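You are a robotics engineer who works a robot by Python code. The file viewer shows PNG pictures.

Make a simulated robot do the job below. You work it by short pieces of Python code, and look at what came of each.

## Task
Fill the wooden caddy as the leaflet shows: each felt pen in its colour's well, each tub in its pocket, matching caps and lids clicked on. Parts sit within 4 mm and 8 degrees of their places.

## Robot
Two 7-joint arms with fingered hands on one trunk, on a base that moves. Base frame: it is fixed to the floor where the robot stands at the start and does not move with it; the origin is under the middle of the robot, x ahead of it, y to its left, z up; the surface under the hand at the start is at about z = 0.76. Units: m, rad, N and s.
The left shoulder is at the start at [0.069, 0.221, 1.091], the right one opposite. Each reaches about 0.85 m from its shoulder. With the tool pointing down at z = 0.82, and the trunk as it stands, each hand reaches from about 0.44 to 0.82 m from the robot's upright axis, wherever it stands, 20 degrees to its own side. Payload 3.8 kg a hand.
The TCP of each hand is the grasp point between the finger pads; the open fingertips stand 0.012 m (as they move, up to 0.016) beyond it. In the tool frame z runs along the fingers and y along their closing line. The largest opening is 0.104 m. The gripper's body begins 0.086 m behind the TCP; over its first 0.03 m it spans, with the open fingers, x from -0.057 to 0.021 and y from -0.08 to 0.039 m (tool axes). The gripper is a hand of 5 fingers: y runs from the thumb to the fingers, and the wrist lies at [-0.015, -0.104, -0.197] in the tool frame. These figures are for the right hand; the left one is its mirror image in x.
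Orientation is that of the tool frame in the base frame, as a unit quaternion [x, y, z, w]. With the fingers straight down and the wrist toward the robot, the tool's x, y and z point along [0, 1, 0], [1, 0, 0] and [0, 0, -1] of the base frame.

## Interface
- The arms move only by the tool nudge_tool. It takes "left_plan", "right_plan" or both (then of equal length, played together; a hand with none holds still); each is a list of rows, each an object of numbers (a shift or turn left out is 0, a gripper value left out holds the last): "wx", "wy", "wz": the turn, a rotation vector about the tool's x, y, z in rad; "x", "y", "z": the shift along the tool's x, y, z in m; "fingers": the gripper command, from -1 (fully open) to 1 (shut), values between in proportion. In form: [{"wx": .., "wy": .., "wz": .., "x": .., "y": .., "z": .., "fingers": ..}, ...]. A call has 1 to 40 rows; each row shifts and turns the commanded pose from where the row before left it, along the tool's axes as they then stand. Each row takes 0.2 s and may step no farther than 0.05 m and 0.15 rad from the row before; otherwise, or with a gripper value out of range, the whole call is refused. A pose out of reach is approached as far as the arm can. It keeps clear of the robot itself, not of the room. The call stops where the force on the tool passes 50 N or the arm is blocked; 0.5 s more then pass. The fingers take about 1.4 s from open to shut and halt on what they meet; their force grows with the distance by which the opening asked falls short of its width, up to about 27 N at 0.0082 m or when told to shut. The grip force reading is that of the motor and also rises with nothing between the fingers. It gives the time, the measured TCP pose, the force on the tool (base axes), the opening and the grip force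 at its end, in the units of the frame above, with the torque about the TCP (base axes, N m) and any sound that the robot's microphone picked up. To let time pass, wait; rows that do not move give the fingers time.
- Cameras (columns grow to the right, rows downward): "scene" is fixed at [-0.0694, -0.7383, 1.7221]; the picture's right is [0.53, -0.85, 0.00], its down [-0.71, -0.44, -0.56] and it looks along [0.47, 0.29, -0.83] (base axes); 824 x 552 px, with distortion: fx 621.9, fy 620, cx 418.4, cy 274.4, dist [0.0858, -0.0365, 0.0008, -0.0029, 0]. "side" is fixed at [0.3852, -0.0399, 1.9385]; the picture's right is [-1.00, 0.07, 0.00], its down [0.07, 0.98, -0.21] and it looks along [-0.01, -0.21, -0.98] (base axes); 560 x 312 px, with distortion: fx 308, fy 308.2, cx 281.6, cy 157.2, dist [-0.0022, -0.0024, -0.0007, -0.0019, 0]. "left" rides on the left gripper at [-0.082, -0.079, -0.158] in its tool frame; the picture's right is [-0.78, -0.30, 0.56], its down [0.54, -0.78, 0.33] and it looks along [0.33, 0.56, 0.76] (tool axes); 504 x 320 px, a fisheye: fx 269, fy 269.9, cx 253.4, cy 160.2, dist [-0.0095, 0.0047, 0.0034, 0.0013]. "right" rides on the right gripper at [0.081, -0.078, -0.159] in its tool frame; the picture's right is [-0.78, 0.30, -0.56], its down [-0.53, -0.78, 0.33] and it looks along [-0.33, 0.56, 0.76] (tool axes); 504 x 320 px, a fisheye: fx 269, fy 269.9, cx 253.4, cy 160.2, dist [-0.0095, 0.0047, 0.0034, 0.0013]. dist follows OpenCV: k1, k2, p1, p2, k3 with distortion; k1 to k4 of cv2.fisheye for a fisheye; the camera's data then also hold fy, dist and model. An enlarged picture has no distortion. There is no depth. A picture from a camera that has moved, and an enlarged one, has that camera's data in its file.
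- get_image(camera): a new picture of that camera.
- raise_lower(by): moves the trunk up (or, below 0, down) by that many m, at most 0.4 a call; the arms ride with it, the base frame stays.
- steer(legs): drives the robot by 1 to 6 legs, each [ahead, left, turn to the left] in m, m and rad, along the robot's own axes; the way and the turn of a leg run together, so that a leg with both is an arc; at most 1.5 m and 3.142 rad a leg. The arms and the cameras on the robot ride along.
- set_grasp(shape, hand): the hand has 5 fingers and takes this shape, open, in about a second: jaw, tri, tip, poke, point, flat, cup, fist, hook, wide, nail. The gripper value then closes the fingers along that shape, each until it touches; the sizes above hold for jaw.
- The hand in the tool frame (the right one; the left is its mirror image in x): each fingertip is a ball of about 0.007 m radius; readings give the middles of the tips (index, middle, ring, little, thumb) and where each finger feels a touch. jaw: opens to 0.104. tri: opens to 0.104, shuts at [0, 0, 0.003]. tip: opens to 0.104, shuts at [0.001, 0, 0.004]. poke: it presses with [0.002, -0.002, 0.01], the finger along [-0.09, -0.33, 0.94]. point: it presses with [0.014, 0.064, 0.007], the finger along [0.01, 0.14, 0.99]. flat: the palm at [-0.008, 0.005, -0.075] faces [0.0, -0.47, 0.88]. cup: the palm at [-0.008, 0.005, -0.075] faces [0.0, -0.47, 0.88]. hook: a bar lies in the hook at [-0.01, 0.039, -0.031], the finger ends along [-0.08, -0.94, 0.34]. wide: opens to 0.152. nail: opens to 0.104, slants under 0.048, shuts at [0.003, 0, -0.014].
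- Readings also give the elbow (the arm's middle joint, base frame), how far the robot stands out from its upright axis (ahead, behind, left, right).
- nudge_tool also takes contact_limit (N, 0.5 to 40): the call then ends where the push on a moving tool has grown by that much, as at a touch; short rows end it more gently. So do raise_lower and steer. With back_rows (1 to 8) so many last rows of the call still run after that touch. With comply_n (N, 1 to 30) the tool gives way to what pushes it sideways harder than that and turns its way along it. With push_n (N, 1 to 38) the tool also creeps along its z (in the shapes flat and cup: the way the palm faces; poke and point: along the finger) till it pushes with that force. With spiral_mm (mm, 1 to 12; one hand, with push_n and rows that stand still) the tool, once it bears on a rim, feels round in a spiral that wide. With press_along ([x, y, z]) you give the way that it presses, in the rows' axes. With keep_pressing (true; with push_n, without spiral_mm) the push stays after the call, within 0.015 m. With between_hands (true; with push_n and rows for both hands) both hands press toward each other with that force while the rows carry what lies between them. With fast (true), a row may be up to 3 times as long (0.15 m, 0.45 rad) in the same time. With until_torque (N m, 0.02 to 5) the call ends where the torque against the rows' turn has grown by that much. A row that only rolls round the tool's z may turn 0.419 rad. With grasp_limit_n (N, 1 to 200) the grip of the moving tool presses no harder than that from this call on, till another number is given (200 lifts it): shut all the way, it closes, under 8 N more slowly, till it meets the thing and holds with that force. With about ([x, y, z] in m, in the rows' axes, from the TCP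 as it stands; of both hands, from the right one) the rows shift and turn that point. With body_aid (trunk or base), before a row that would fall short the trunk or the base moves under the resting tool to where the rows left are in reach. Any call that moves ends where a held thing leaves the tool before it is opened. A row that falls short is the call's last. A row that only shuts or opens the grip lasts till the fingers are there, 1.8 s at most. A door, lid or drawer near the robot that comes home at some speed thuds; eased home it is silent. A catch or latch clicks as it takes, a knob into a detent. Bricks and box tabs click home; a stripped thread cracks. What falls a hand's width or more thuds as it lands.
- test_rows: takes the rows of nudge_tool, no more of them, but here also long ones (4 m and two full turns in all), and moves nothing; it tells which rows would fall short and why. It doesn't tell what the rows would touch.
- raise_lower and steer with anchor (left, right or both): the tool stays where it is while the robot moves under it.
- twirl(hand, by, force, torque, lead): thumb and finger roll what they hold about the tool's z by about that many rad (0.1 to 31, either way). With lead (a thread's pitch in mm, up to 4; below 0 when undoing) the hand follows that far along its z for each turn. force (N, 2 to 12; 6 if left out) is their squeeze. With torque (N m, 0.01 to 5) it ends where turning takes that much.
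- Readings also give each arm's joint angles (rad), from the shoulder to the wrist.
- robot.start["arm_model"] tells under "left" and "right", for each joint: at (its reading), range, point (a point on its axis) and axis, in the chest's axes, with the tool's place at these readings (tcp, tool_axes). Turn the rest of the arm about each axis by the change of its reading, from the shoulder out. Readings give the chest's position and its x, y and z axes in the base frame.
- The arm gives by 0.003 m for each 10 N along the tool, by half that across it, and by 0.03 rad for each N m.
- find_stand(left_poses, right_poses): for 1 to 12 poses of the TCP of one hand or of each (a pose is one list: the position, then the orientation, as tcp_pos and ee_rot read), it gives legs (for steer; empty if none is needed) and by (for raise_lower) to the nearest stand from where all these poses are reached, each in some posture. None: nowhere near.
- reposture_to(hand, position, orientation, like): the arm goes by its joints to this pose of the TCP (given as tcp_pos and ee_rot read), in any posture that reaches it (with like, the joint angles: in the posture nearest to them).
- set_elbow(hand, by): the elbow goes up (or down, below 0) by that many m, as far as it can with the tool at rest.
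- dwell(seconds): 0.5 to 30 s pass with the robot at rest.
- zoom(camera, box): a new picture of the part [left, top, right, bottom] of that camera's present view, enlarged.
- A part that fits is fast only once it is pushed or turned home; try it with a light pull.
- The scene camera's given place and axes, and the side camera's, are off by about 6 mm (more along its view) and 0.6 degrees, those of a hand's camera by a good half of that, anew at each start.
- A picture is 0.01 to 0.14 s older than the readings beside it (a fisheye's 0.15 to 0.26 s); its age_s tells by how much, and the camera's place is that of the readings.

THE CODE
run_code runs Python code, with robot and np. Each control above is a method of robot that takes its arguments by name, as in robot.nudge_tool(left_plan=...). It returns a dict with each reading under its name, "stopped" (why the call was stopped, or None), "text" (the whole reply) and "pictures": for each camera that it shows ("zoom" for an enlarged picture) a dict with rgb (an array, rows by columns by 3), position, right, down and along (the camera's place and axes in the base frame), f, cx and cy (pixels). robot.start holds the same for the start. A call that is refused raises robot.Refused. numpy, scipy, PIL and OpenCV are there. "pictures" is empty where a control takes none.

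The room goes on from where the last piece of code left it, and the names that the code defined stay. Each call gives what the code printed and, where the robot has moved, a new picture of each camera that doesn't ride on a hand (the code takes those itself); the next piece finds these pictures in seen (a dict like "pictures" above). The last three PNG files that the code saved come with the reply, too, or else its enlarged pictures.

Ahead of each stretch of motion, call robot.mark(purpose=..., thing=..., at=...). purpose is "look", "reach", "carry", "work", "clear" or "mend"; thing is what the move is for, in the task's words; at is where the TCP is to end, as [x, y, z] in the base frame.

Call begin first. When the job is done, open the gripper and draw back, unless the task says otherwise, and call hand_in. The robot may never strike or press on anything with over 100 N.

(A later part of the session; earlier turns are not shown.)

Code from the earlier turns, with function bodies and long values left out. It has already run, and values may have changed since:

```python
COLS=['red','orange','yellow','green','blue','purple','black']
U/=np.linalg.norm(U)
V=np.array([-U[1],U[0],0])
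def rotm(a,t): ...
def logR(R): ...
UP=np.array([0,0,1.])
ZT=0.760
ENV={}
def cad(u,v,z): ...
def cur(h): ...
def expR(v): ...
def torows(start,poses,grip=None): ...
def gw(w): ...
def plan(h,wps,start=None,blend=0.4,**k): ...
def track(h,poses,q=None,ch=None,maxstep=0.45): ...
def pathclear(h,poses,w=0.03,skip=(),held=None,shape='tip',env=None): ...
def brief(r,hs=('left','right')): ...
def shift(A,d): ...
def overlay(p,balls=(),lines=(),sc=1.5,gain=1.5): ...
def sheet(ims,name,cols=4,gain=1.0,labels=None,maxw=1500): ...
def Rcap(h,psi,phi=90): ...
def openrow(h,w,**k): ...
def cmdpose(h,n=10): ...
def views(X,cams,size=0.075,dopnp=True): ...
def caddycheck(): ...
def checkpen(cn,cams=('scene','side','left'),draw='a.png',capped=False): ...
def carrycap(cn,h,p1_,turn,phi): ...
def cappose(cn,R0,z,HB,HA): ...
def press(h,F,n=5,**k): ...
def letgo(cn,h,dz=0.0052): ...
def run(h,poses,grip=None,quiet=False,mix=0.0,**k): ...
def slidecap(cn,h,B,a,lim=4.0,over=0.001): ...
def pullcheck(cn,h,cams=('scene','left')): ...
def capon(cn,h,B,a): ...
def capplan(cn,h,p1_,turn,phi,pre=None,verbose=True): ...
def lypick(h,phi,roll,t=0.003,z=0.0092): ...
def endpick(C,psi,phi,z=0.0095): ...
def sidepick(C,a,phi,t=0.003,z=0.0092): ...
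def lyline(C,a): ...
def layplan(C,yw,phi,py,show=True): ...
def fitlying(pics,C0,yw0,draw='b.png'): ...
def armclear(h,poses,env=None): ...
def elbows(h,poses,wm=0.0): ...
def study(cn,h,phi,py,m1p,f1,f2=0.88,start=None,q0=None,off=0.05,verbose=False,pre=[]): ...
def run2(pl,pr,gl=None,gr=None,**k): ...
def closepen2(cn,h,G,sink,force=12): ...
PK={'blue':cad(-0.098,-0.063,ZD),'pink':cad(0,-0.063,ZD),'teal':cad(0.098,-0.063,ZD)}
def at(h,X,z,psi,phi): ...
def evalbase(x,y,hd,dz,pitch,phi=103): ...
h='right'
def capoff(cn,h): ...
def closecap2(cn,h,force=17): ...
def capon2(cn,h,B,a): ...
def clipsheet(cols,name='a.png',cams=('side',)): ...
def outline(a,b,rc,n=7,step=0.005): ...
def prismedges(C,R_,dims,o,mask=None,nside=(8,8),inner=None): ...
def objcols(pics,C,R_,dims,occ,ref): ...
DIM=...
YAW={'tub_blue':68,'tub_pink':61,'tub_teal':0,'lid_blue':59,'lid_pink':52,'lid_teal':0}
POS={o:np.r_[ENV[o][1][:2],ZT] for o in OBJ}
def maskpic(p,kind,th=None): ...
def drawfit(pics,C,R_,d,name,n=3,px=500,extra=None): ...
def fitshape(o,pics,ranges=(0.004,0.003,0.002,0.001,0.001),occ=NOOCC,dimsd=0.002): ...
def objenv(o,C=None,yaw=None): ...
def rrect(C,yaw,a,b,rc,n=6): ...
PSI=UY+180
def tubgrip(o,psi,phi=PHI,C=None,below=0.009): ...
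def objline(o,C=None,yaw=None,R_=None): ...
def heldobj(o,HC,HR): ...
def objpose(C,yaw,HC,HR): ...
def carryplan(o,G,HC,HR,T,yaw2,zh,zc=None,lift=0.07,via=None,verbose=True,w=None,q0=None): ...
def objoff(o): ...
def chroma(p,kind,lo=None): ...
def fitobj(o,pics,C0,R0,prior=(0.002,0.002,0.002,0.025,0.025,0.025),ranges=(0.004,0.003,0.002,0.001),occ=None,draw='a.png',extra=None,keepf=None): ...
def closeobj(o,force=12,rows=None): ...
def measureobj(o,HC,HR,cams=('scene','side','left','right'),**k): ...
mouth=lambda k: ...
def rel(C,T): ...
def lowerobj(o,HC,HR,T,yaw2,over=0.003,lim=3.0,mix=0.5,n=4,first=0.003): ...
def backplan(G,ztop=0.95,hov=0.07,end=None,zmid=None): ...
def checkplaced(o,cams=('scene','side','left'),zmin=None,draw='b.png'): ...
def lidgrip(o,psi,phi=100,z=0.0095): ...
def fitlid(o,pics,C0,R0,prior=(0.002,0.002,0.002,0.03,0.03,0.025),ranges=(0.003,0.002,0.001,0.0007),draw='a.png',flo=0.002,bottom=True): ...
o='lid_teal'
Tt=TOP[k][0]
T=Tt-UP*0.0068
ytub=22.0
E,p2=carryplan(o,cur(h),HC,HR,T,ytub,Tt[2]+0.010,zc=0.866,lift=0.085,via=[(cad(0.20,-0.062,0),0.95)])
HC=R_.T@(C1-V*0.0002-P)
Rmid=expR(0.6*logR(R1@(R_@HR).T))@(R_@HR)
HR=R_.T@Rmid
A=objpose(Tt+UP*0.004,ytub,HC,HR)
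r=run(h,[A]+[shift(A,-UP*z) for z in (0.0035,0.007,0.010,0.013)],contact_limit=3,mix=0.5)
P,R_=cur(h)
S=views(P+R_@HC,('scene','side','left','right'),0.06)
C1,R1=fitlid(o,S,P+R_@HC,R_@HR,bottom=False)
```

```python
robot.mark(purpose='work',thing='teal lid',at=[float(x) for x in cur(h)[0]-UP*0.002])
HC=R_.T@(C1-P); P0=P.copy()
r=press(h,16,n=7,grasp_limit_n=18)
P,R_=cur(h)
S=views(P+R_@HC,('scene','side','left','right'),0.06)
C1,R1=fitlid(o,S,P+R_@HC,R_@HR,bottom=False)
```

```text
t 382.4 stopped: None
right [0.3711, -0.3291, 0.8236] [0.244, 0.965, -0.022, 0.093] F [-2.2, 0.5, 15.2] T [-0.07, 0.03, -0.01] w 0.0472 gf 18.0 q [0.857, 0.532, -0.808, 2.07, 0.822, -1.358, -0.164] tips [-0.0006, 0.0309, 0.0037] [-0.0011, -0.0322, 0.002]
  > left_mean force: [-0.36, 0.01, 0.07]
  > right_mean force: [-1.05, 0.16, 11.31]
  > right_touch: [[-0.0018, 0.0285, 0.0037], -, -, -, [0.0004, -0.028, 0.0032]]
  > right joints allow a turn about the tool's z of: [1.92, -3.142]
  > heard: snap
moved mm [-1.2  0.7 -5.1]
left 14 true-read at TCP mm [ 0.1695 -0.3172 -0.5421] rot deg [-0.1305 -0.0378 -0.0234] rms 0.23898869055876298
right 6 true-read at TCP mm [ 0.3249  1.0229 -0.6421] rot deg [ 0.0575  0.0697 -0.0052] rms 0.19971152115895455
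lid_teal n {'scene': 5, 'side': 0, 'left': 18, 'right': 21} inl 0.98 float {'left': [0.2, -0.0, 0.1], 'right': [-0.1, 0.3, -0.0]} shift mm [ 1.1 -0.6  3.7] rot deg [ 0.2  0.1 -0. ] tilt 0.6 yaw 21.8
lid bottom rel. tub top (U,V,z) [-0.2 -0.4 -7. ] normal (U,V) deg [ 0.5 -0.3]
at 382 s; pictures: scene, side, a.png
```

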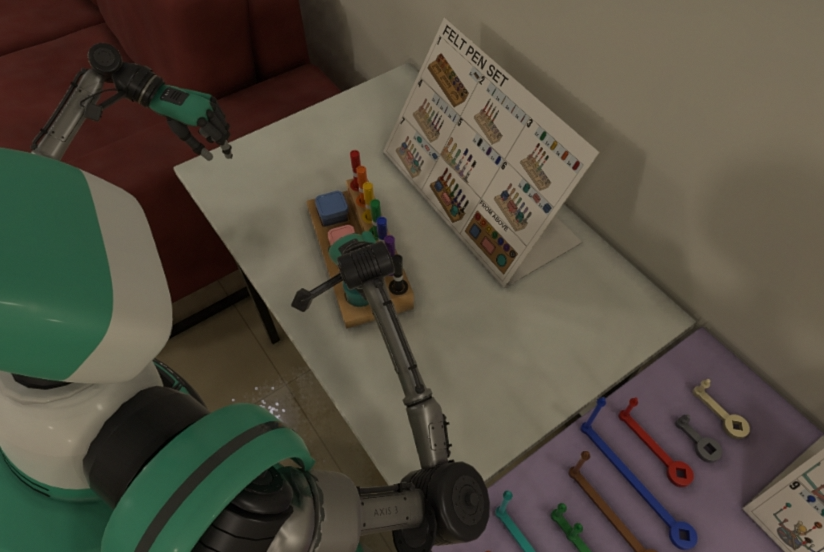

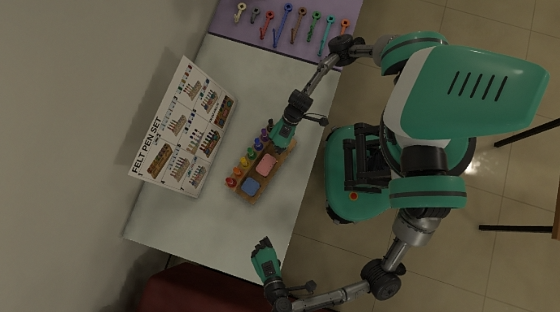

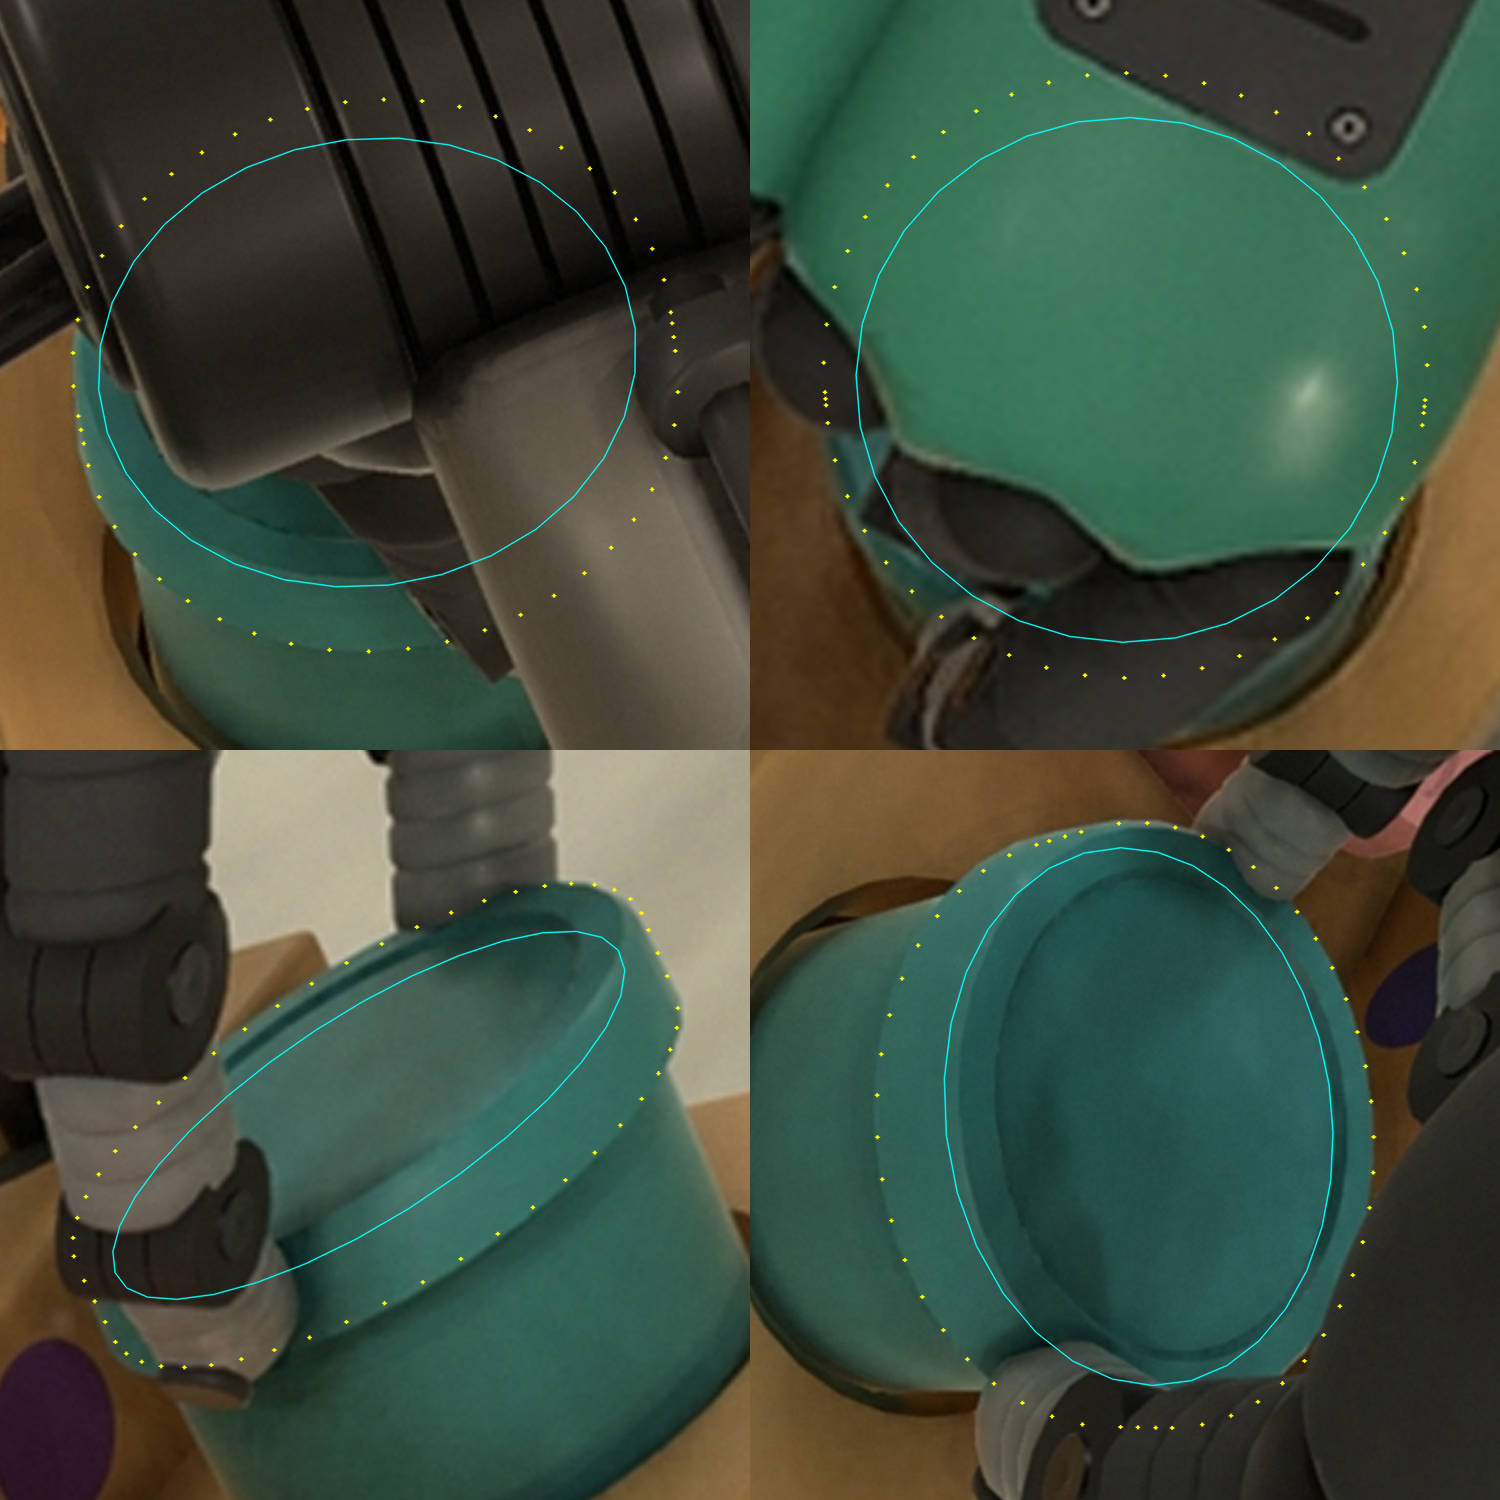

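```python
HC=R_.T@(C1-P); Pseat=cur(h); Cc=cmdpose(h); print((Cc-Pseat[0])*1000)
A=(np.r_[Cc[:2],Pseat[0][2]],Pseat[1])
r=run(h,[shift(A,UP*z) for z in (0.001,0.007,0.0138,0.0138,0.0138)],mix=0.0,grasp_limit_n=12)
P,R_=cur(h)
S=views(P+R_@HC,('scene','side','left','right'),0.06)
C1,R1=fitlid(o,S,P+R_@HC-UP*0.002,R_@HR,bottom=False); print('rel pocket',rel(C1,PK['teal']))
```

```text
[ 1.0289 -1.2476 -7.293 ]
t 383.7 stopped: None
right [0.3723, -0.3309, 0.8375] [0.244, 0.965, -0.023, 0.09] F [-0.2, 0.1, 0.5] T [0.0, -0.01, -0.03] w 0.0476 gf 11.5 q [0.885, 0.525, -0.794, 2.077, 0.848, -1.396, -0.154] tips [-0.0016, 0.0315, 0.0038] [0.0014, -0.0325, 0.0029]
  > left_mean force: [0.16, 0.1, 0.47]
  > right_mean force: [0.01, -0.06, -0.31]
  > right_touch: [[-0.0011, 0.0281, 0.0048], -, -, -, [0.0005, -0.0269, 0.0044]]
  > right joints allow a turn about the tool's z of: [1.92, -3.142]
C-M before [ 1.0289 -1.2276 -7.2597] err mm [ 0.1711 -0.5524  0.1   ] deg [-0.0267  0.3598 -0.0182]
left 14 true-read at TCP mm [-0.1539  0.868  -1.0455] rot deg [-0.0967  0.0156 -0.04  ] rms 0.21403242676937034
right 5 true-read at TCP mm [-0.1484  0.6034  0.3337] rot deg [ 0.0484  0.0156 -0.0127] rms 0.1698806458238549
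lid_teal n {'scene': 9, 'side': 0, 'left': 23, 'right': 29} inl 0.97 float {'left': [0.3, -0.1, 0.1], 'right': [0.1, 0.4, -0.1]} shift mm [-0.9  1.1 -1.3] rot deg [ 0.3 -0.4  0. ] tilt 0.8 yaw 21.8
lid bottom rel. tub top (U,V,z) [0.2 0.2 3.6] normal (U,V) deg [ 0.7 -0.3]
rel pocket [ 1.   1.2 53.6]
at 384 s; pictures: scene, side, a.png
```

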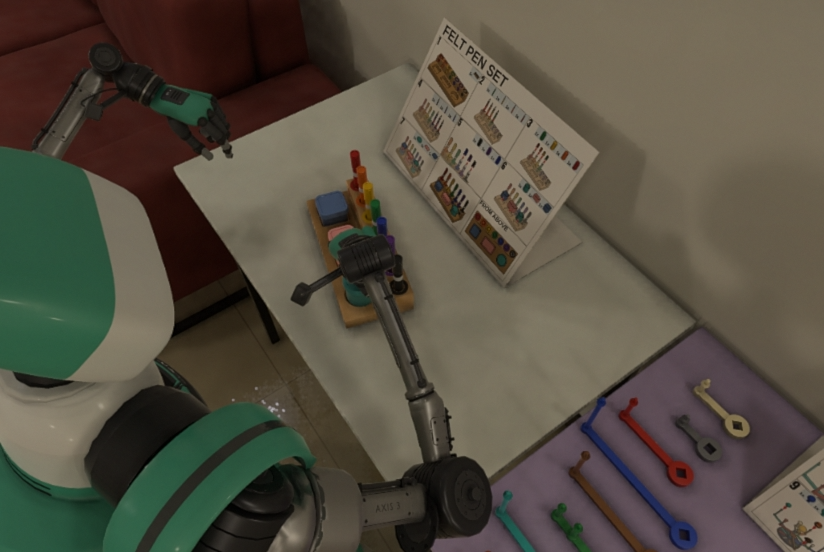

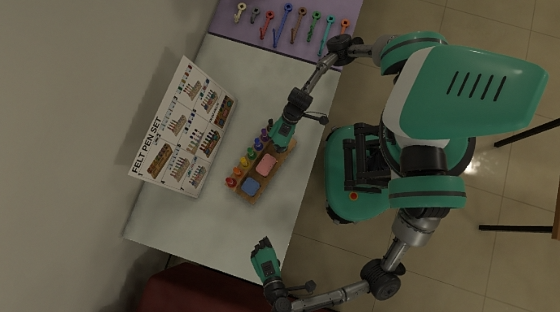

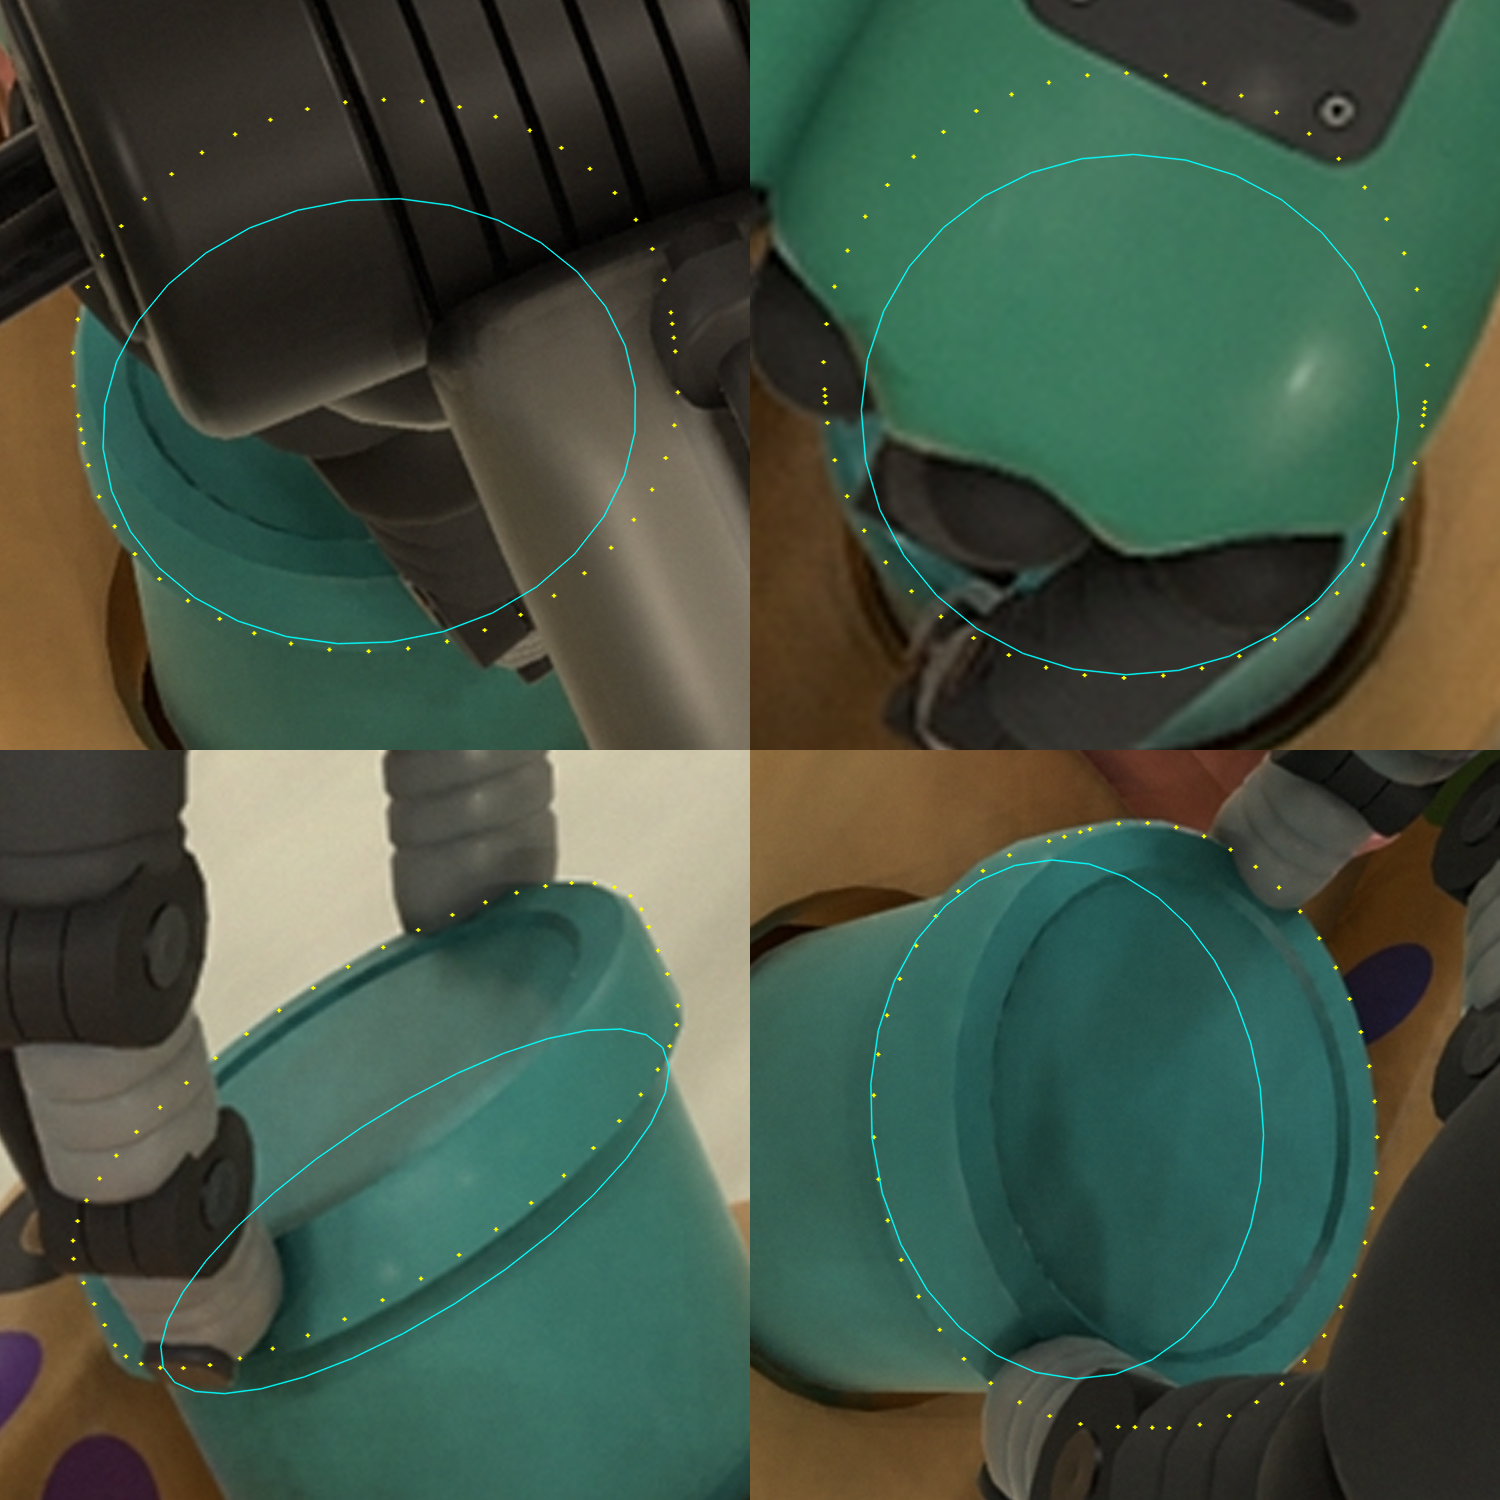

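```python
HC=R_.T@(C1-P); A=cur(h); B=(A[0]-U*0.0007-V*0.0008,A[1])
robot.mark(purpose='carry',thing='teal tub with its lid',at=[float(x) for x in B[0]-UP*0.011])
r=run(h,[shift(B,-UP*z) for z in (0.004,0.008,0.011,0.014)],contact_limit=3,mix=0.6)
P,R_=cur(h)
S=views(P+R_@HC,('scene','side','left','right'),0.06)
C1,R1=fitlid(o,S,P+R_@HC,R_@HR,bottom=False); print('rel pocket',rel(C1,PK['teal']))
POS[o]=C1.copy(); ENV[o]=objenv(o)
s=cur(h); END=(np.array([0.40,-0.53,0.93]),Rcap('right',48,98))
pout=plan(h,[shift(s,UP*0.07-V*0.008),END],blend=0.45)
q,m=track('right',pout); print(len(pout),np.round(m,2) if q is not None else ('none',m)); print(pathclear('right',pout,0.07))
for pp in pout: print(np.round(pp[0],3))
```

```text
t 385.2 stopped: stopped in row 4 (right hand): the force on the tool changed by as much as was asked; the commanded pose now lies on the row's line, as far along as the tool got
right [0.3711, -0.3292, 0.8259] [0.244, 0.965, -0.024, 0.089] F [0.5, 0.5, 0.7] T [0.06, -0.01, -0.03] w 0.0479 gf 11.9 q [0.866, 0.531, -0.805, 2.07, 0.831, -1.372, -0.161] tips [-0.0016, 0.0315, 0.0038] [0.0001, -0.0324, 0.0023]
  > right_touch: [[-0.0003, 0.0275, 0.0051], -, -, -, [0.0004, -0.0264, 0.0037]]
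  > right joints allow a turn about the tool's z of: [1.92, -3.142]
  > stopped in row 4 (right hand): the force on the tool changed by as much as was asked; the commanded pose now lies on the row's line, as far along as the tool got
C-M before [-0.3888  0.7468 -0.0794] err mm [-1.0155  0.6531  2.4   ] deg [-0.0827  0.1386 -0.013 ]
left 14 true-read at TCP mm [-0.0595  0.8753 -1.2771] rot deg [-0.0923  0.0318 -0.0326] rms 0.211843667090079
right 6 true-read at TCP mm [ 0.017   0.5747 -0.4125] rot deg [ 0.0385  0.0433 -0.0095] rms 0.18224921611698539
lid_teal n {'scene': 7, 'side': 0, 'left': 20, 'right': 23} inl 0.96 float {'left': [0.4, -0.0, 0.0], 'right': [-0.0, 0.2, 0.0]} shift mm [ 1.2 -1.2  1.2] rot deg [-0.  -0.4 -0. ] tilt 0.5 yaw 21.8
lid bottom rel. tub top (U,V,z) [-0.1 -0.1 -6.8] normal (U,V) deg [ 0.2 -0.4]
rel pocket [ 0.6  0.9 43.2]
9 [0.44 0.42 0.39 0.38 0.39 0.41 0.45 0.48 0.49]
[(4, 'lid_teal'), (21, 'pen_purple'), (32, 'pen_purple'), (17, 'pen_purple'), (-5, 'pen_black'), (17, 'pen_black'), (56, 'pen_black'), (85, 'pen_black'), (95, 'pen_black')]
[ 0.37  -0.329  0.835]
[ 0.368 -0.326  0.864]
[ 0.369 -0.346  0.894]
[ 0.375 -0.382  0.905]
[ 0.381 -0.419  0.912]
[ 0.387 -0.456  0.918]
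[ 0.394 -0.493  0.924]
[ 0.398 -0.521  0.928]
[ 0.4  -0.53  0.93]
at 385 s; pictures: scene, side, a.png
```

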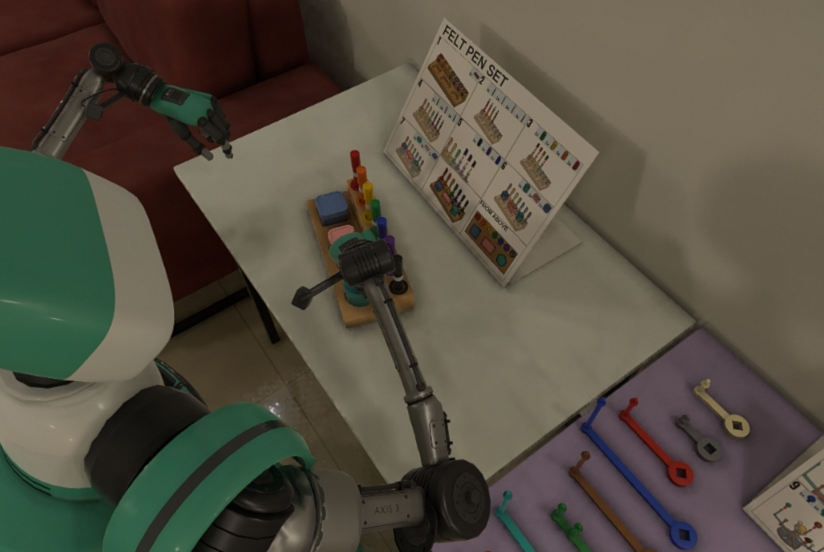

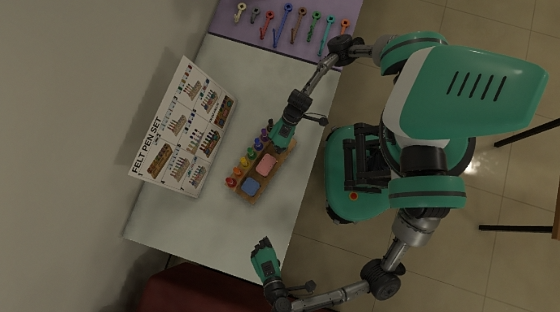

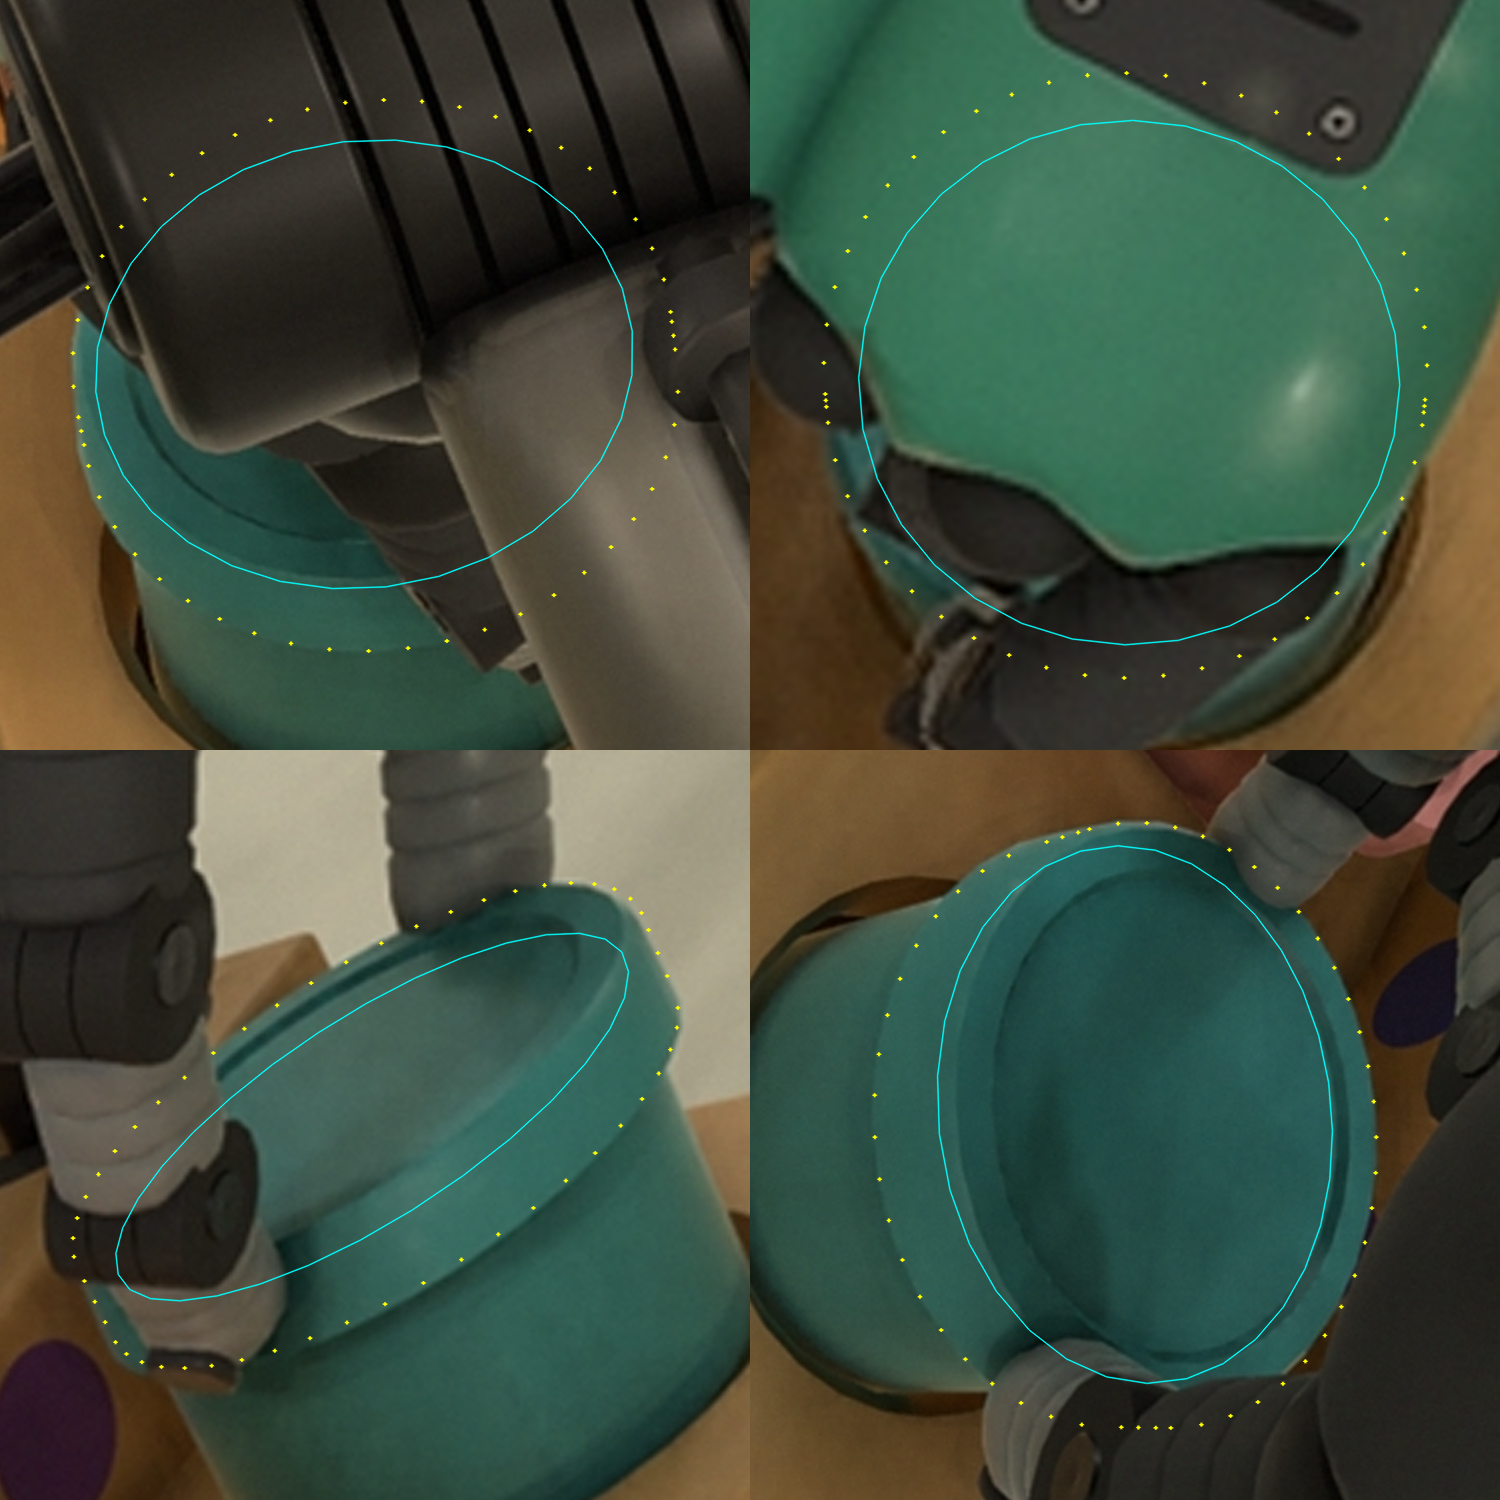

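```python
s=cur(h); END=(np.array([0.37,-0.53,0.97]),Rcap('right',48,98))
pout=plan(h,[shift(s,UP*0.125-V*0.012),END],blend=0.4)
q,m=track('right',pout); print(len(pout),np.round(m,2) if q is not None else ('none',m))
wsx=np.interp(np.arange(len(pout)),[0,2,8],[0.070,0.070,0.100])
print([pathclear('right',[pp],w_)[0] for pp,w_ in zip(pout,wsx)])
for pp in pout: print(np.round(pp[0],3))
print(robot.test_rows(right_plan=torows(s,pout))['text'][:400])
```

```text
10 [0.44 0.42 0.41 0.38 0.36 0.36 0.36 0.37 0.4  0.4 ]
[(5, 'lid_teal'), (21, 'pen_purple'), (46, 'pen_black'), (54, 'pen_black'), (52, 'pen_purple'), (44, 'pen_black'), (46, 'pen_black'), (68, 'pen_black'), (91, 'pen_black'), (99, 'pen_black')]
[ 0.37  -0.329  0.836]
[ 0.368 -0.327  0.865]
[ 0.365 -0.325  0.904]
[ 0.364 -0.34   0.938]
[ 0.364 -0.375  0.954]
[ 0.365 -0.414  0.959]
[ 0.367 -0.453  0.963]
[ 0.368 -0.491  0.966]
[ 0.37  -0.52   0.969]
[ 0.37 -0.53  0.97]
every row is in reach
right fingertips at the last pose, as now bent (base frame): [[0.394, -0.508, 0.967], [0.37, -0.533, 1.031], [0.38, -0.544, 1.04], [0.387, -0.552, 1.047], [0.35, -0.555, 0.968]]
at 385 s; pictures: scene, side
```

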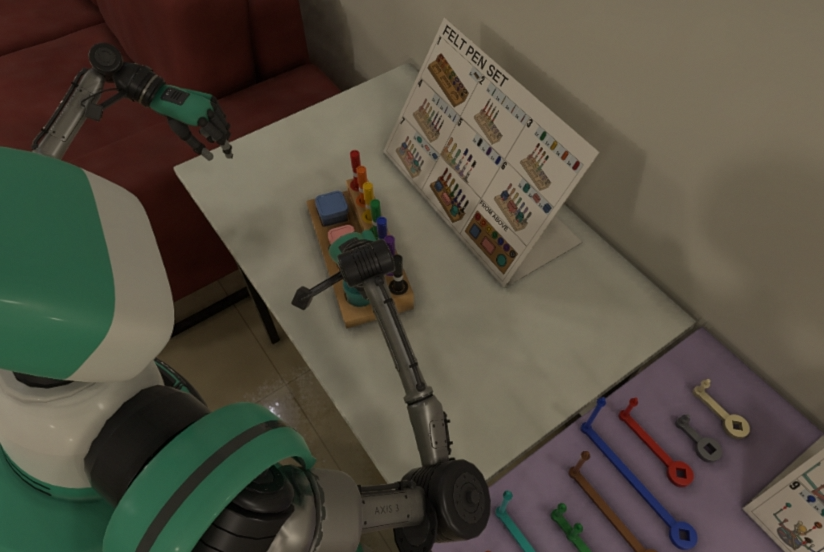

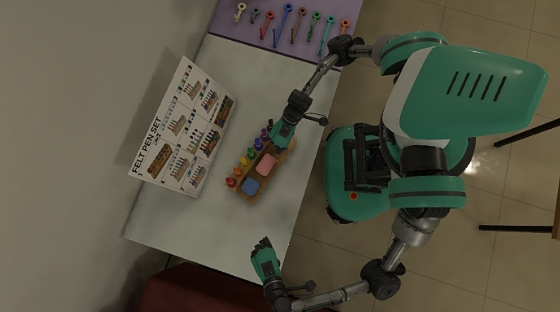

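```python
robot.mark(purpose='clear',thing='teal lid',at=[float(x) for x in END[0]])
r=openrow(h,0.070); brief(r,(h,))
gg=[gw(w_) for w_ in wsx]; gg[-2:]=[-1.0,-1.0]
r=run(h,pout+[END,END],grip=gg+[-1.0,-1.0],mix=0.2)
Xc=cad(0,-0.03,ZT+0.07)
S=views(Xc,('scene','side','left','right'),0.19)
sheet([overlay(S[c],[],[],sc=750/S[c]['rgb'].shape[0],gain=1.4)[:750,:750] for c in S],'a.png',2)
```

```text
t 386.9 stopped: None
right [0.3721, -0.3306, 0.8256] [0.244, 0.965, -0.024, 0.089] F [-0.2, 0.4, 0.7] T [-0.02, 0.0, 0.03] w 0.0683 gf 0.0 q [0.866, 0.531, -0.805, 2.07, 0.831, -1.372, -0.161] tips [-0.0004, 0.0422, 0.004] [-0.0003, -0.0432, 0.0034]
  > left_mean force: [0.07, 0.17, 0.04]
  > right_mean force: [-0.01, 0.14, 0.3]
  > right joints allow a turn about the tool's z of: [1.92, -3.142]
t 389.4 stopped: None
right [0.3715, -0.53, 0.9686] [0.353, 0.933, -0.025, 0.068] F [-0.6, 0.2, -0.6] T [-0.01, -0.05, -0.03] w 0.0952 gf 0.0 q [0.885, 0.862, -0.237, 2.108, 1.288, -1.634, -0.218] tips [-0.0001, 0.0542, 0.0039] [-0.0013, -0.06, 0.0017]
  > left_mean force: [0.09, 0.2, 0.11]
  > right_mean force: [-0.3, -0.36, 0.02]
  > right joints allow a turn about the tool's z of: [3.142, -2.967]
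C-M before [-0.6064  0.6418  0.9324] err mm [ 1.5  0.  -1.4] deg [-0.1467 -0.2814  0.5572]
left 14 true-read at TCP mm [-0.4265  0.9812 -0.9344] rot deg [-0.0978  0.0416 -0.0405] rms 0.2109138358488301
right 18 true-read at TCP mm [-0.8767  1.7103  0.107 ] rot deg [ 0.0024 -0.0082  0.0223] rms 0.14095266618195937
at 392 s; pictures: scene, side, a.png
```

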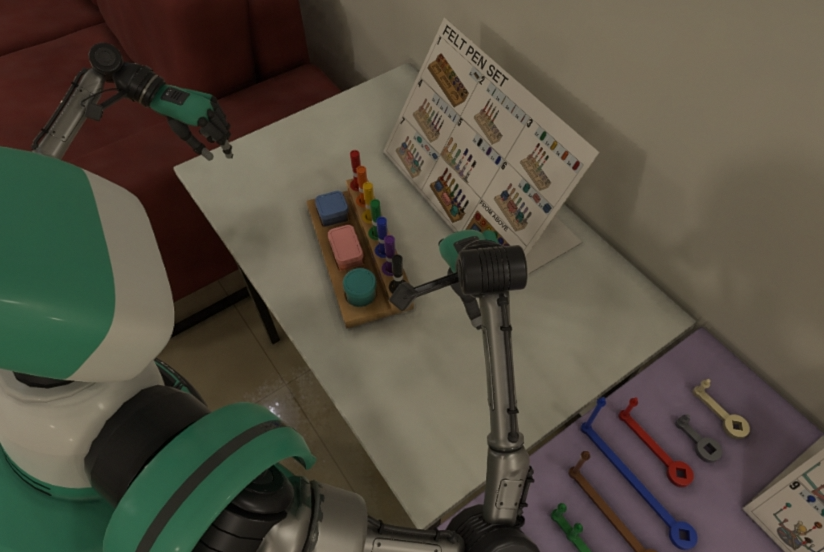

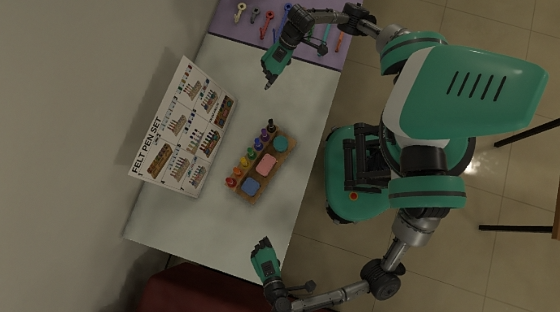

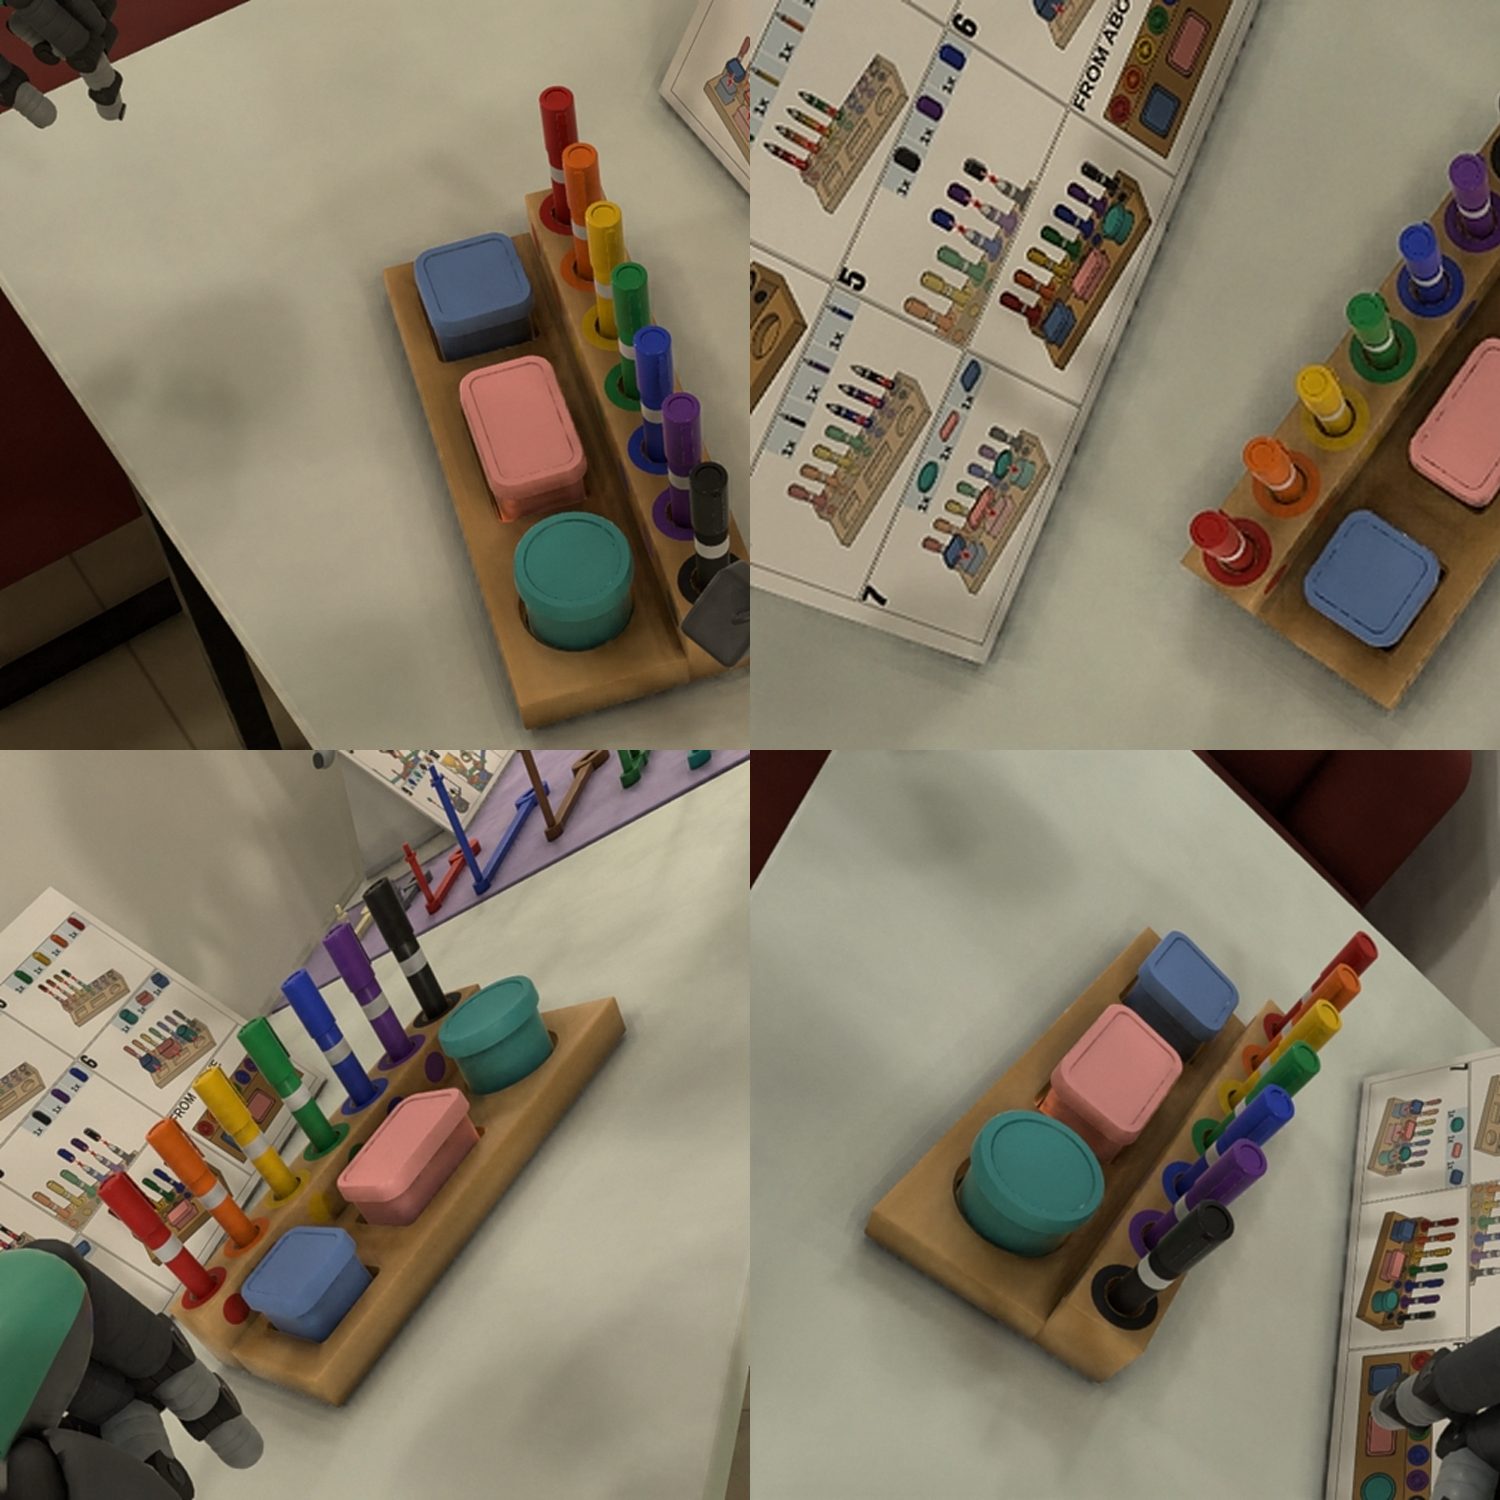

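```python
import io,contextlib
for cn in COLS:
    buf=io.StringIO()
    with contextlib.redirect_stdout(buf): checkpen(cn,cams=('scene','side','left','right'),capped=True,draw=None)
    print(buf.getvalue().strip().split('\n')[-1])
ims=[]
for k in ('blue','pink','teal'):
    oo='lid_'+k; buf=io.StringIO()
    with contextlib.redirect_stdout(buf):
        S=views(POS[oo]+UP*0.005,('scene','side','left','right'),0.065)
        Cf,Rf=fitlid(oo,S,POS[oo],rotm(UP,np.radians(YAW[oo])),bottom=False,draw=None,flo=0.001)
    print('\n'.join(buf.getvalue().strip().split('\n')[-2:])); print('   rel pocket',rel(Cf,PK[k]),'PSI',PSI)
    ims+=drawfit(S,Cf,Rf,np.array(DIM[oo]),None,px=375)
sheet(ims,'a.png',4)
caddycheck()
clipsheet(COLS,'b.png',cams=('side',))
```

```text
red butt rel well [ -1.3705   0.9735 -45.976 ] nib rel well [-0.6908  0.382  78.5208] tilt 0.4146803698816257
orange butt rel well [ -0.9634   0.0363 -45.8393] nib rel well [-0.933   0.1498 78.6607] tilt 0.05405650356052198
yellow butt rel well [ -1.1262   0.3181 -45.8643] nib rel well [-0.5323  0.0742 78.634 ] tilt 0.29548226564257285
green butt rel well [ -0.2822  -0.0451 -46.006 ] nib rel well [-0.2079 -0.5783 78.4928] tilt 0.2477690848262492
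blue butt rel well [ -0.7329   0.2082 -45.8506] nib rel well [-0.7812  0.8909 78.6475] tilt 0.31497751757361747
purple butt rel well [ -0.5202   0.3904 -46.0354] nib rel well [-0.2395 -0.5704 78.4605] tilt 0.46066904689360105
black butt rel well [ -0.6435   0.4417 -46.12  ] nib rel well [-0.1437 -0.6894 78.3739] tilt 0.5690981507583117
lid_blue n {'scene': 28, 'side': 29, 'left': 32} inl 0.96 float {'left': [0.1, -0.1, 0.1]} shift mm [0.2 0.5 0.1] rot deg [-0.8 -0.2  0.3] tilt 0.8 yaw 52.2
lid bottom rel. tub top (U,V,z) [-1.  -0.4 -6.7] normal (U,V) deg [-0.5 -0.7]
   rel pocket [-0.2  0.2 34.9] PSI 51.18313142185997
lid_pink n {'scene': 28, 'side': 29, 'left': 30, 'right': 38} inl 1.00 float {'left': [-0.2, 0.1, -0.1], 'right': [0.2, 0.1, 0.2]} shift mm [-0.  -0.9  0.6] rot deg [-0.5 -0.2  0.7] tilt 0.6 yaw 52.0
lid bottom rel. tub top (U,V,z) [-0.1 -0.2 -6.8] normal (U,V) deg [-0.3 -0.5]
   rel pocket [ 0.8  0.6 33.8] PSI 51.18313142185997
lid_teal n {'scene': 34, 'side': 31, 'left': 35, 'right': 35} inl 0.97 float {'left': [-0.2, -0.2, 0.2], 'right': [0.1, 0.1, -0.0]} shift mm [ 0.4  0.5 -0.4] rot deg [-1.3 -0.3 -0. ] tilt 1.4 yaw 0.0
lid bottom rel. tub top (U,V,z) [-0.8 -0.1 -7.2] normal (U,V) deg [-0.9 -1. ]
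   rel pocket [-0.1  0.9 42.8] PSI 51.18313142185997
[('scene', 'purple', [0.0, 0.0]), ('side', 'red', [0.1, -0.0]), ('side', 'orange', [0.0, 0.1]), ('side', 'green', [0.0, 0.1]), ('side', 'blue', [-0.0, -0.1]), ('side', 'purple', [-0.0, 0.0]), ('side', 'black', [-0.1, -0.1])]
at 438 s; pictures: a.png, b.png
```

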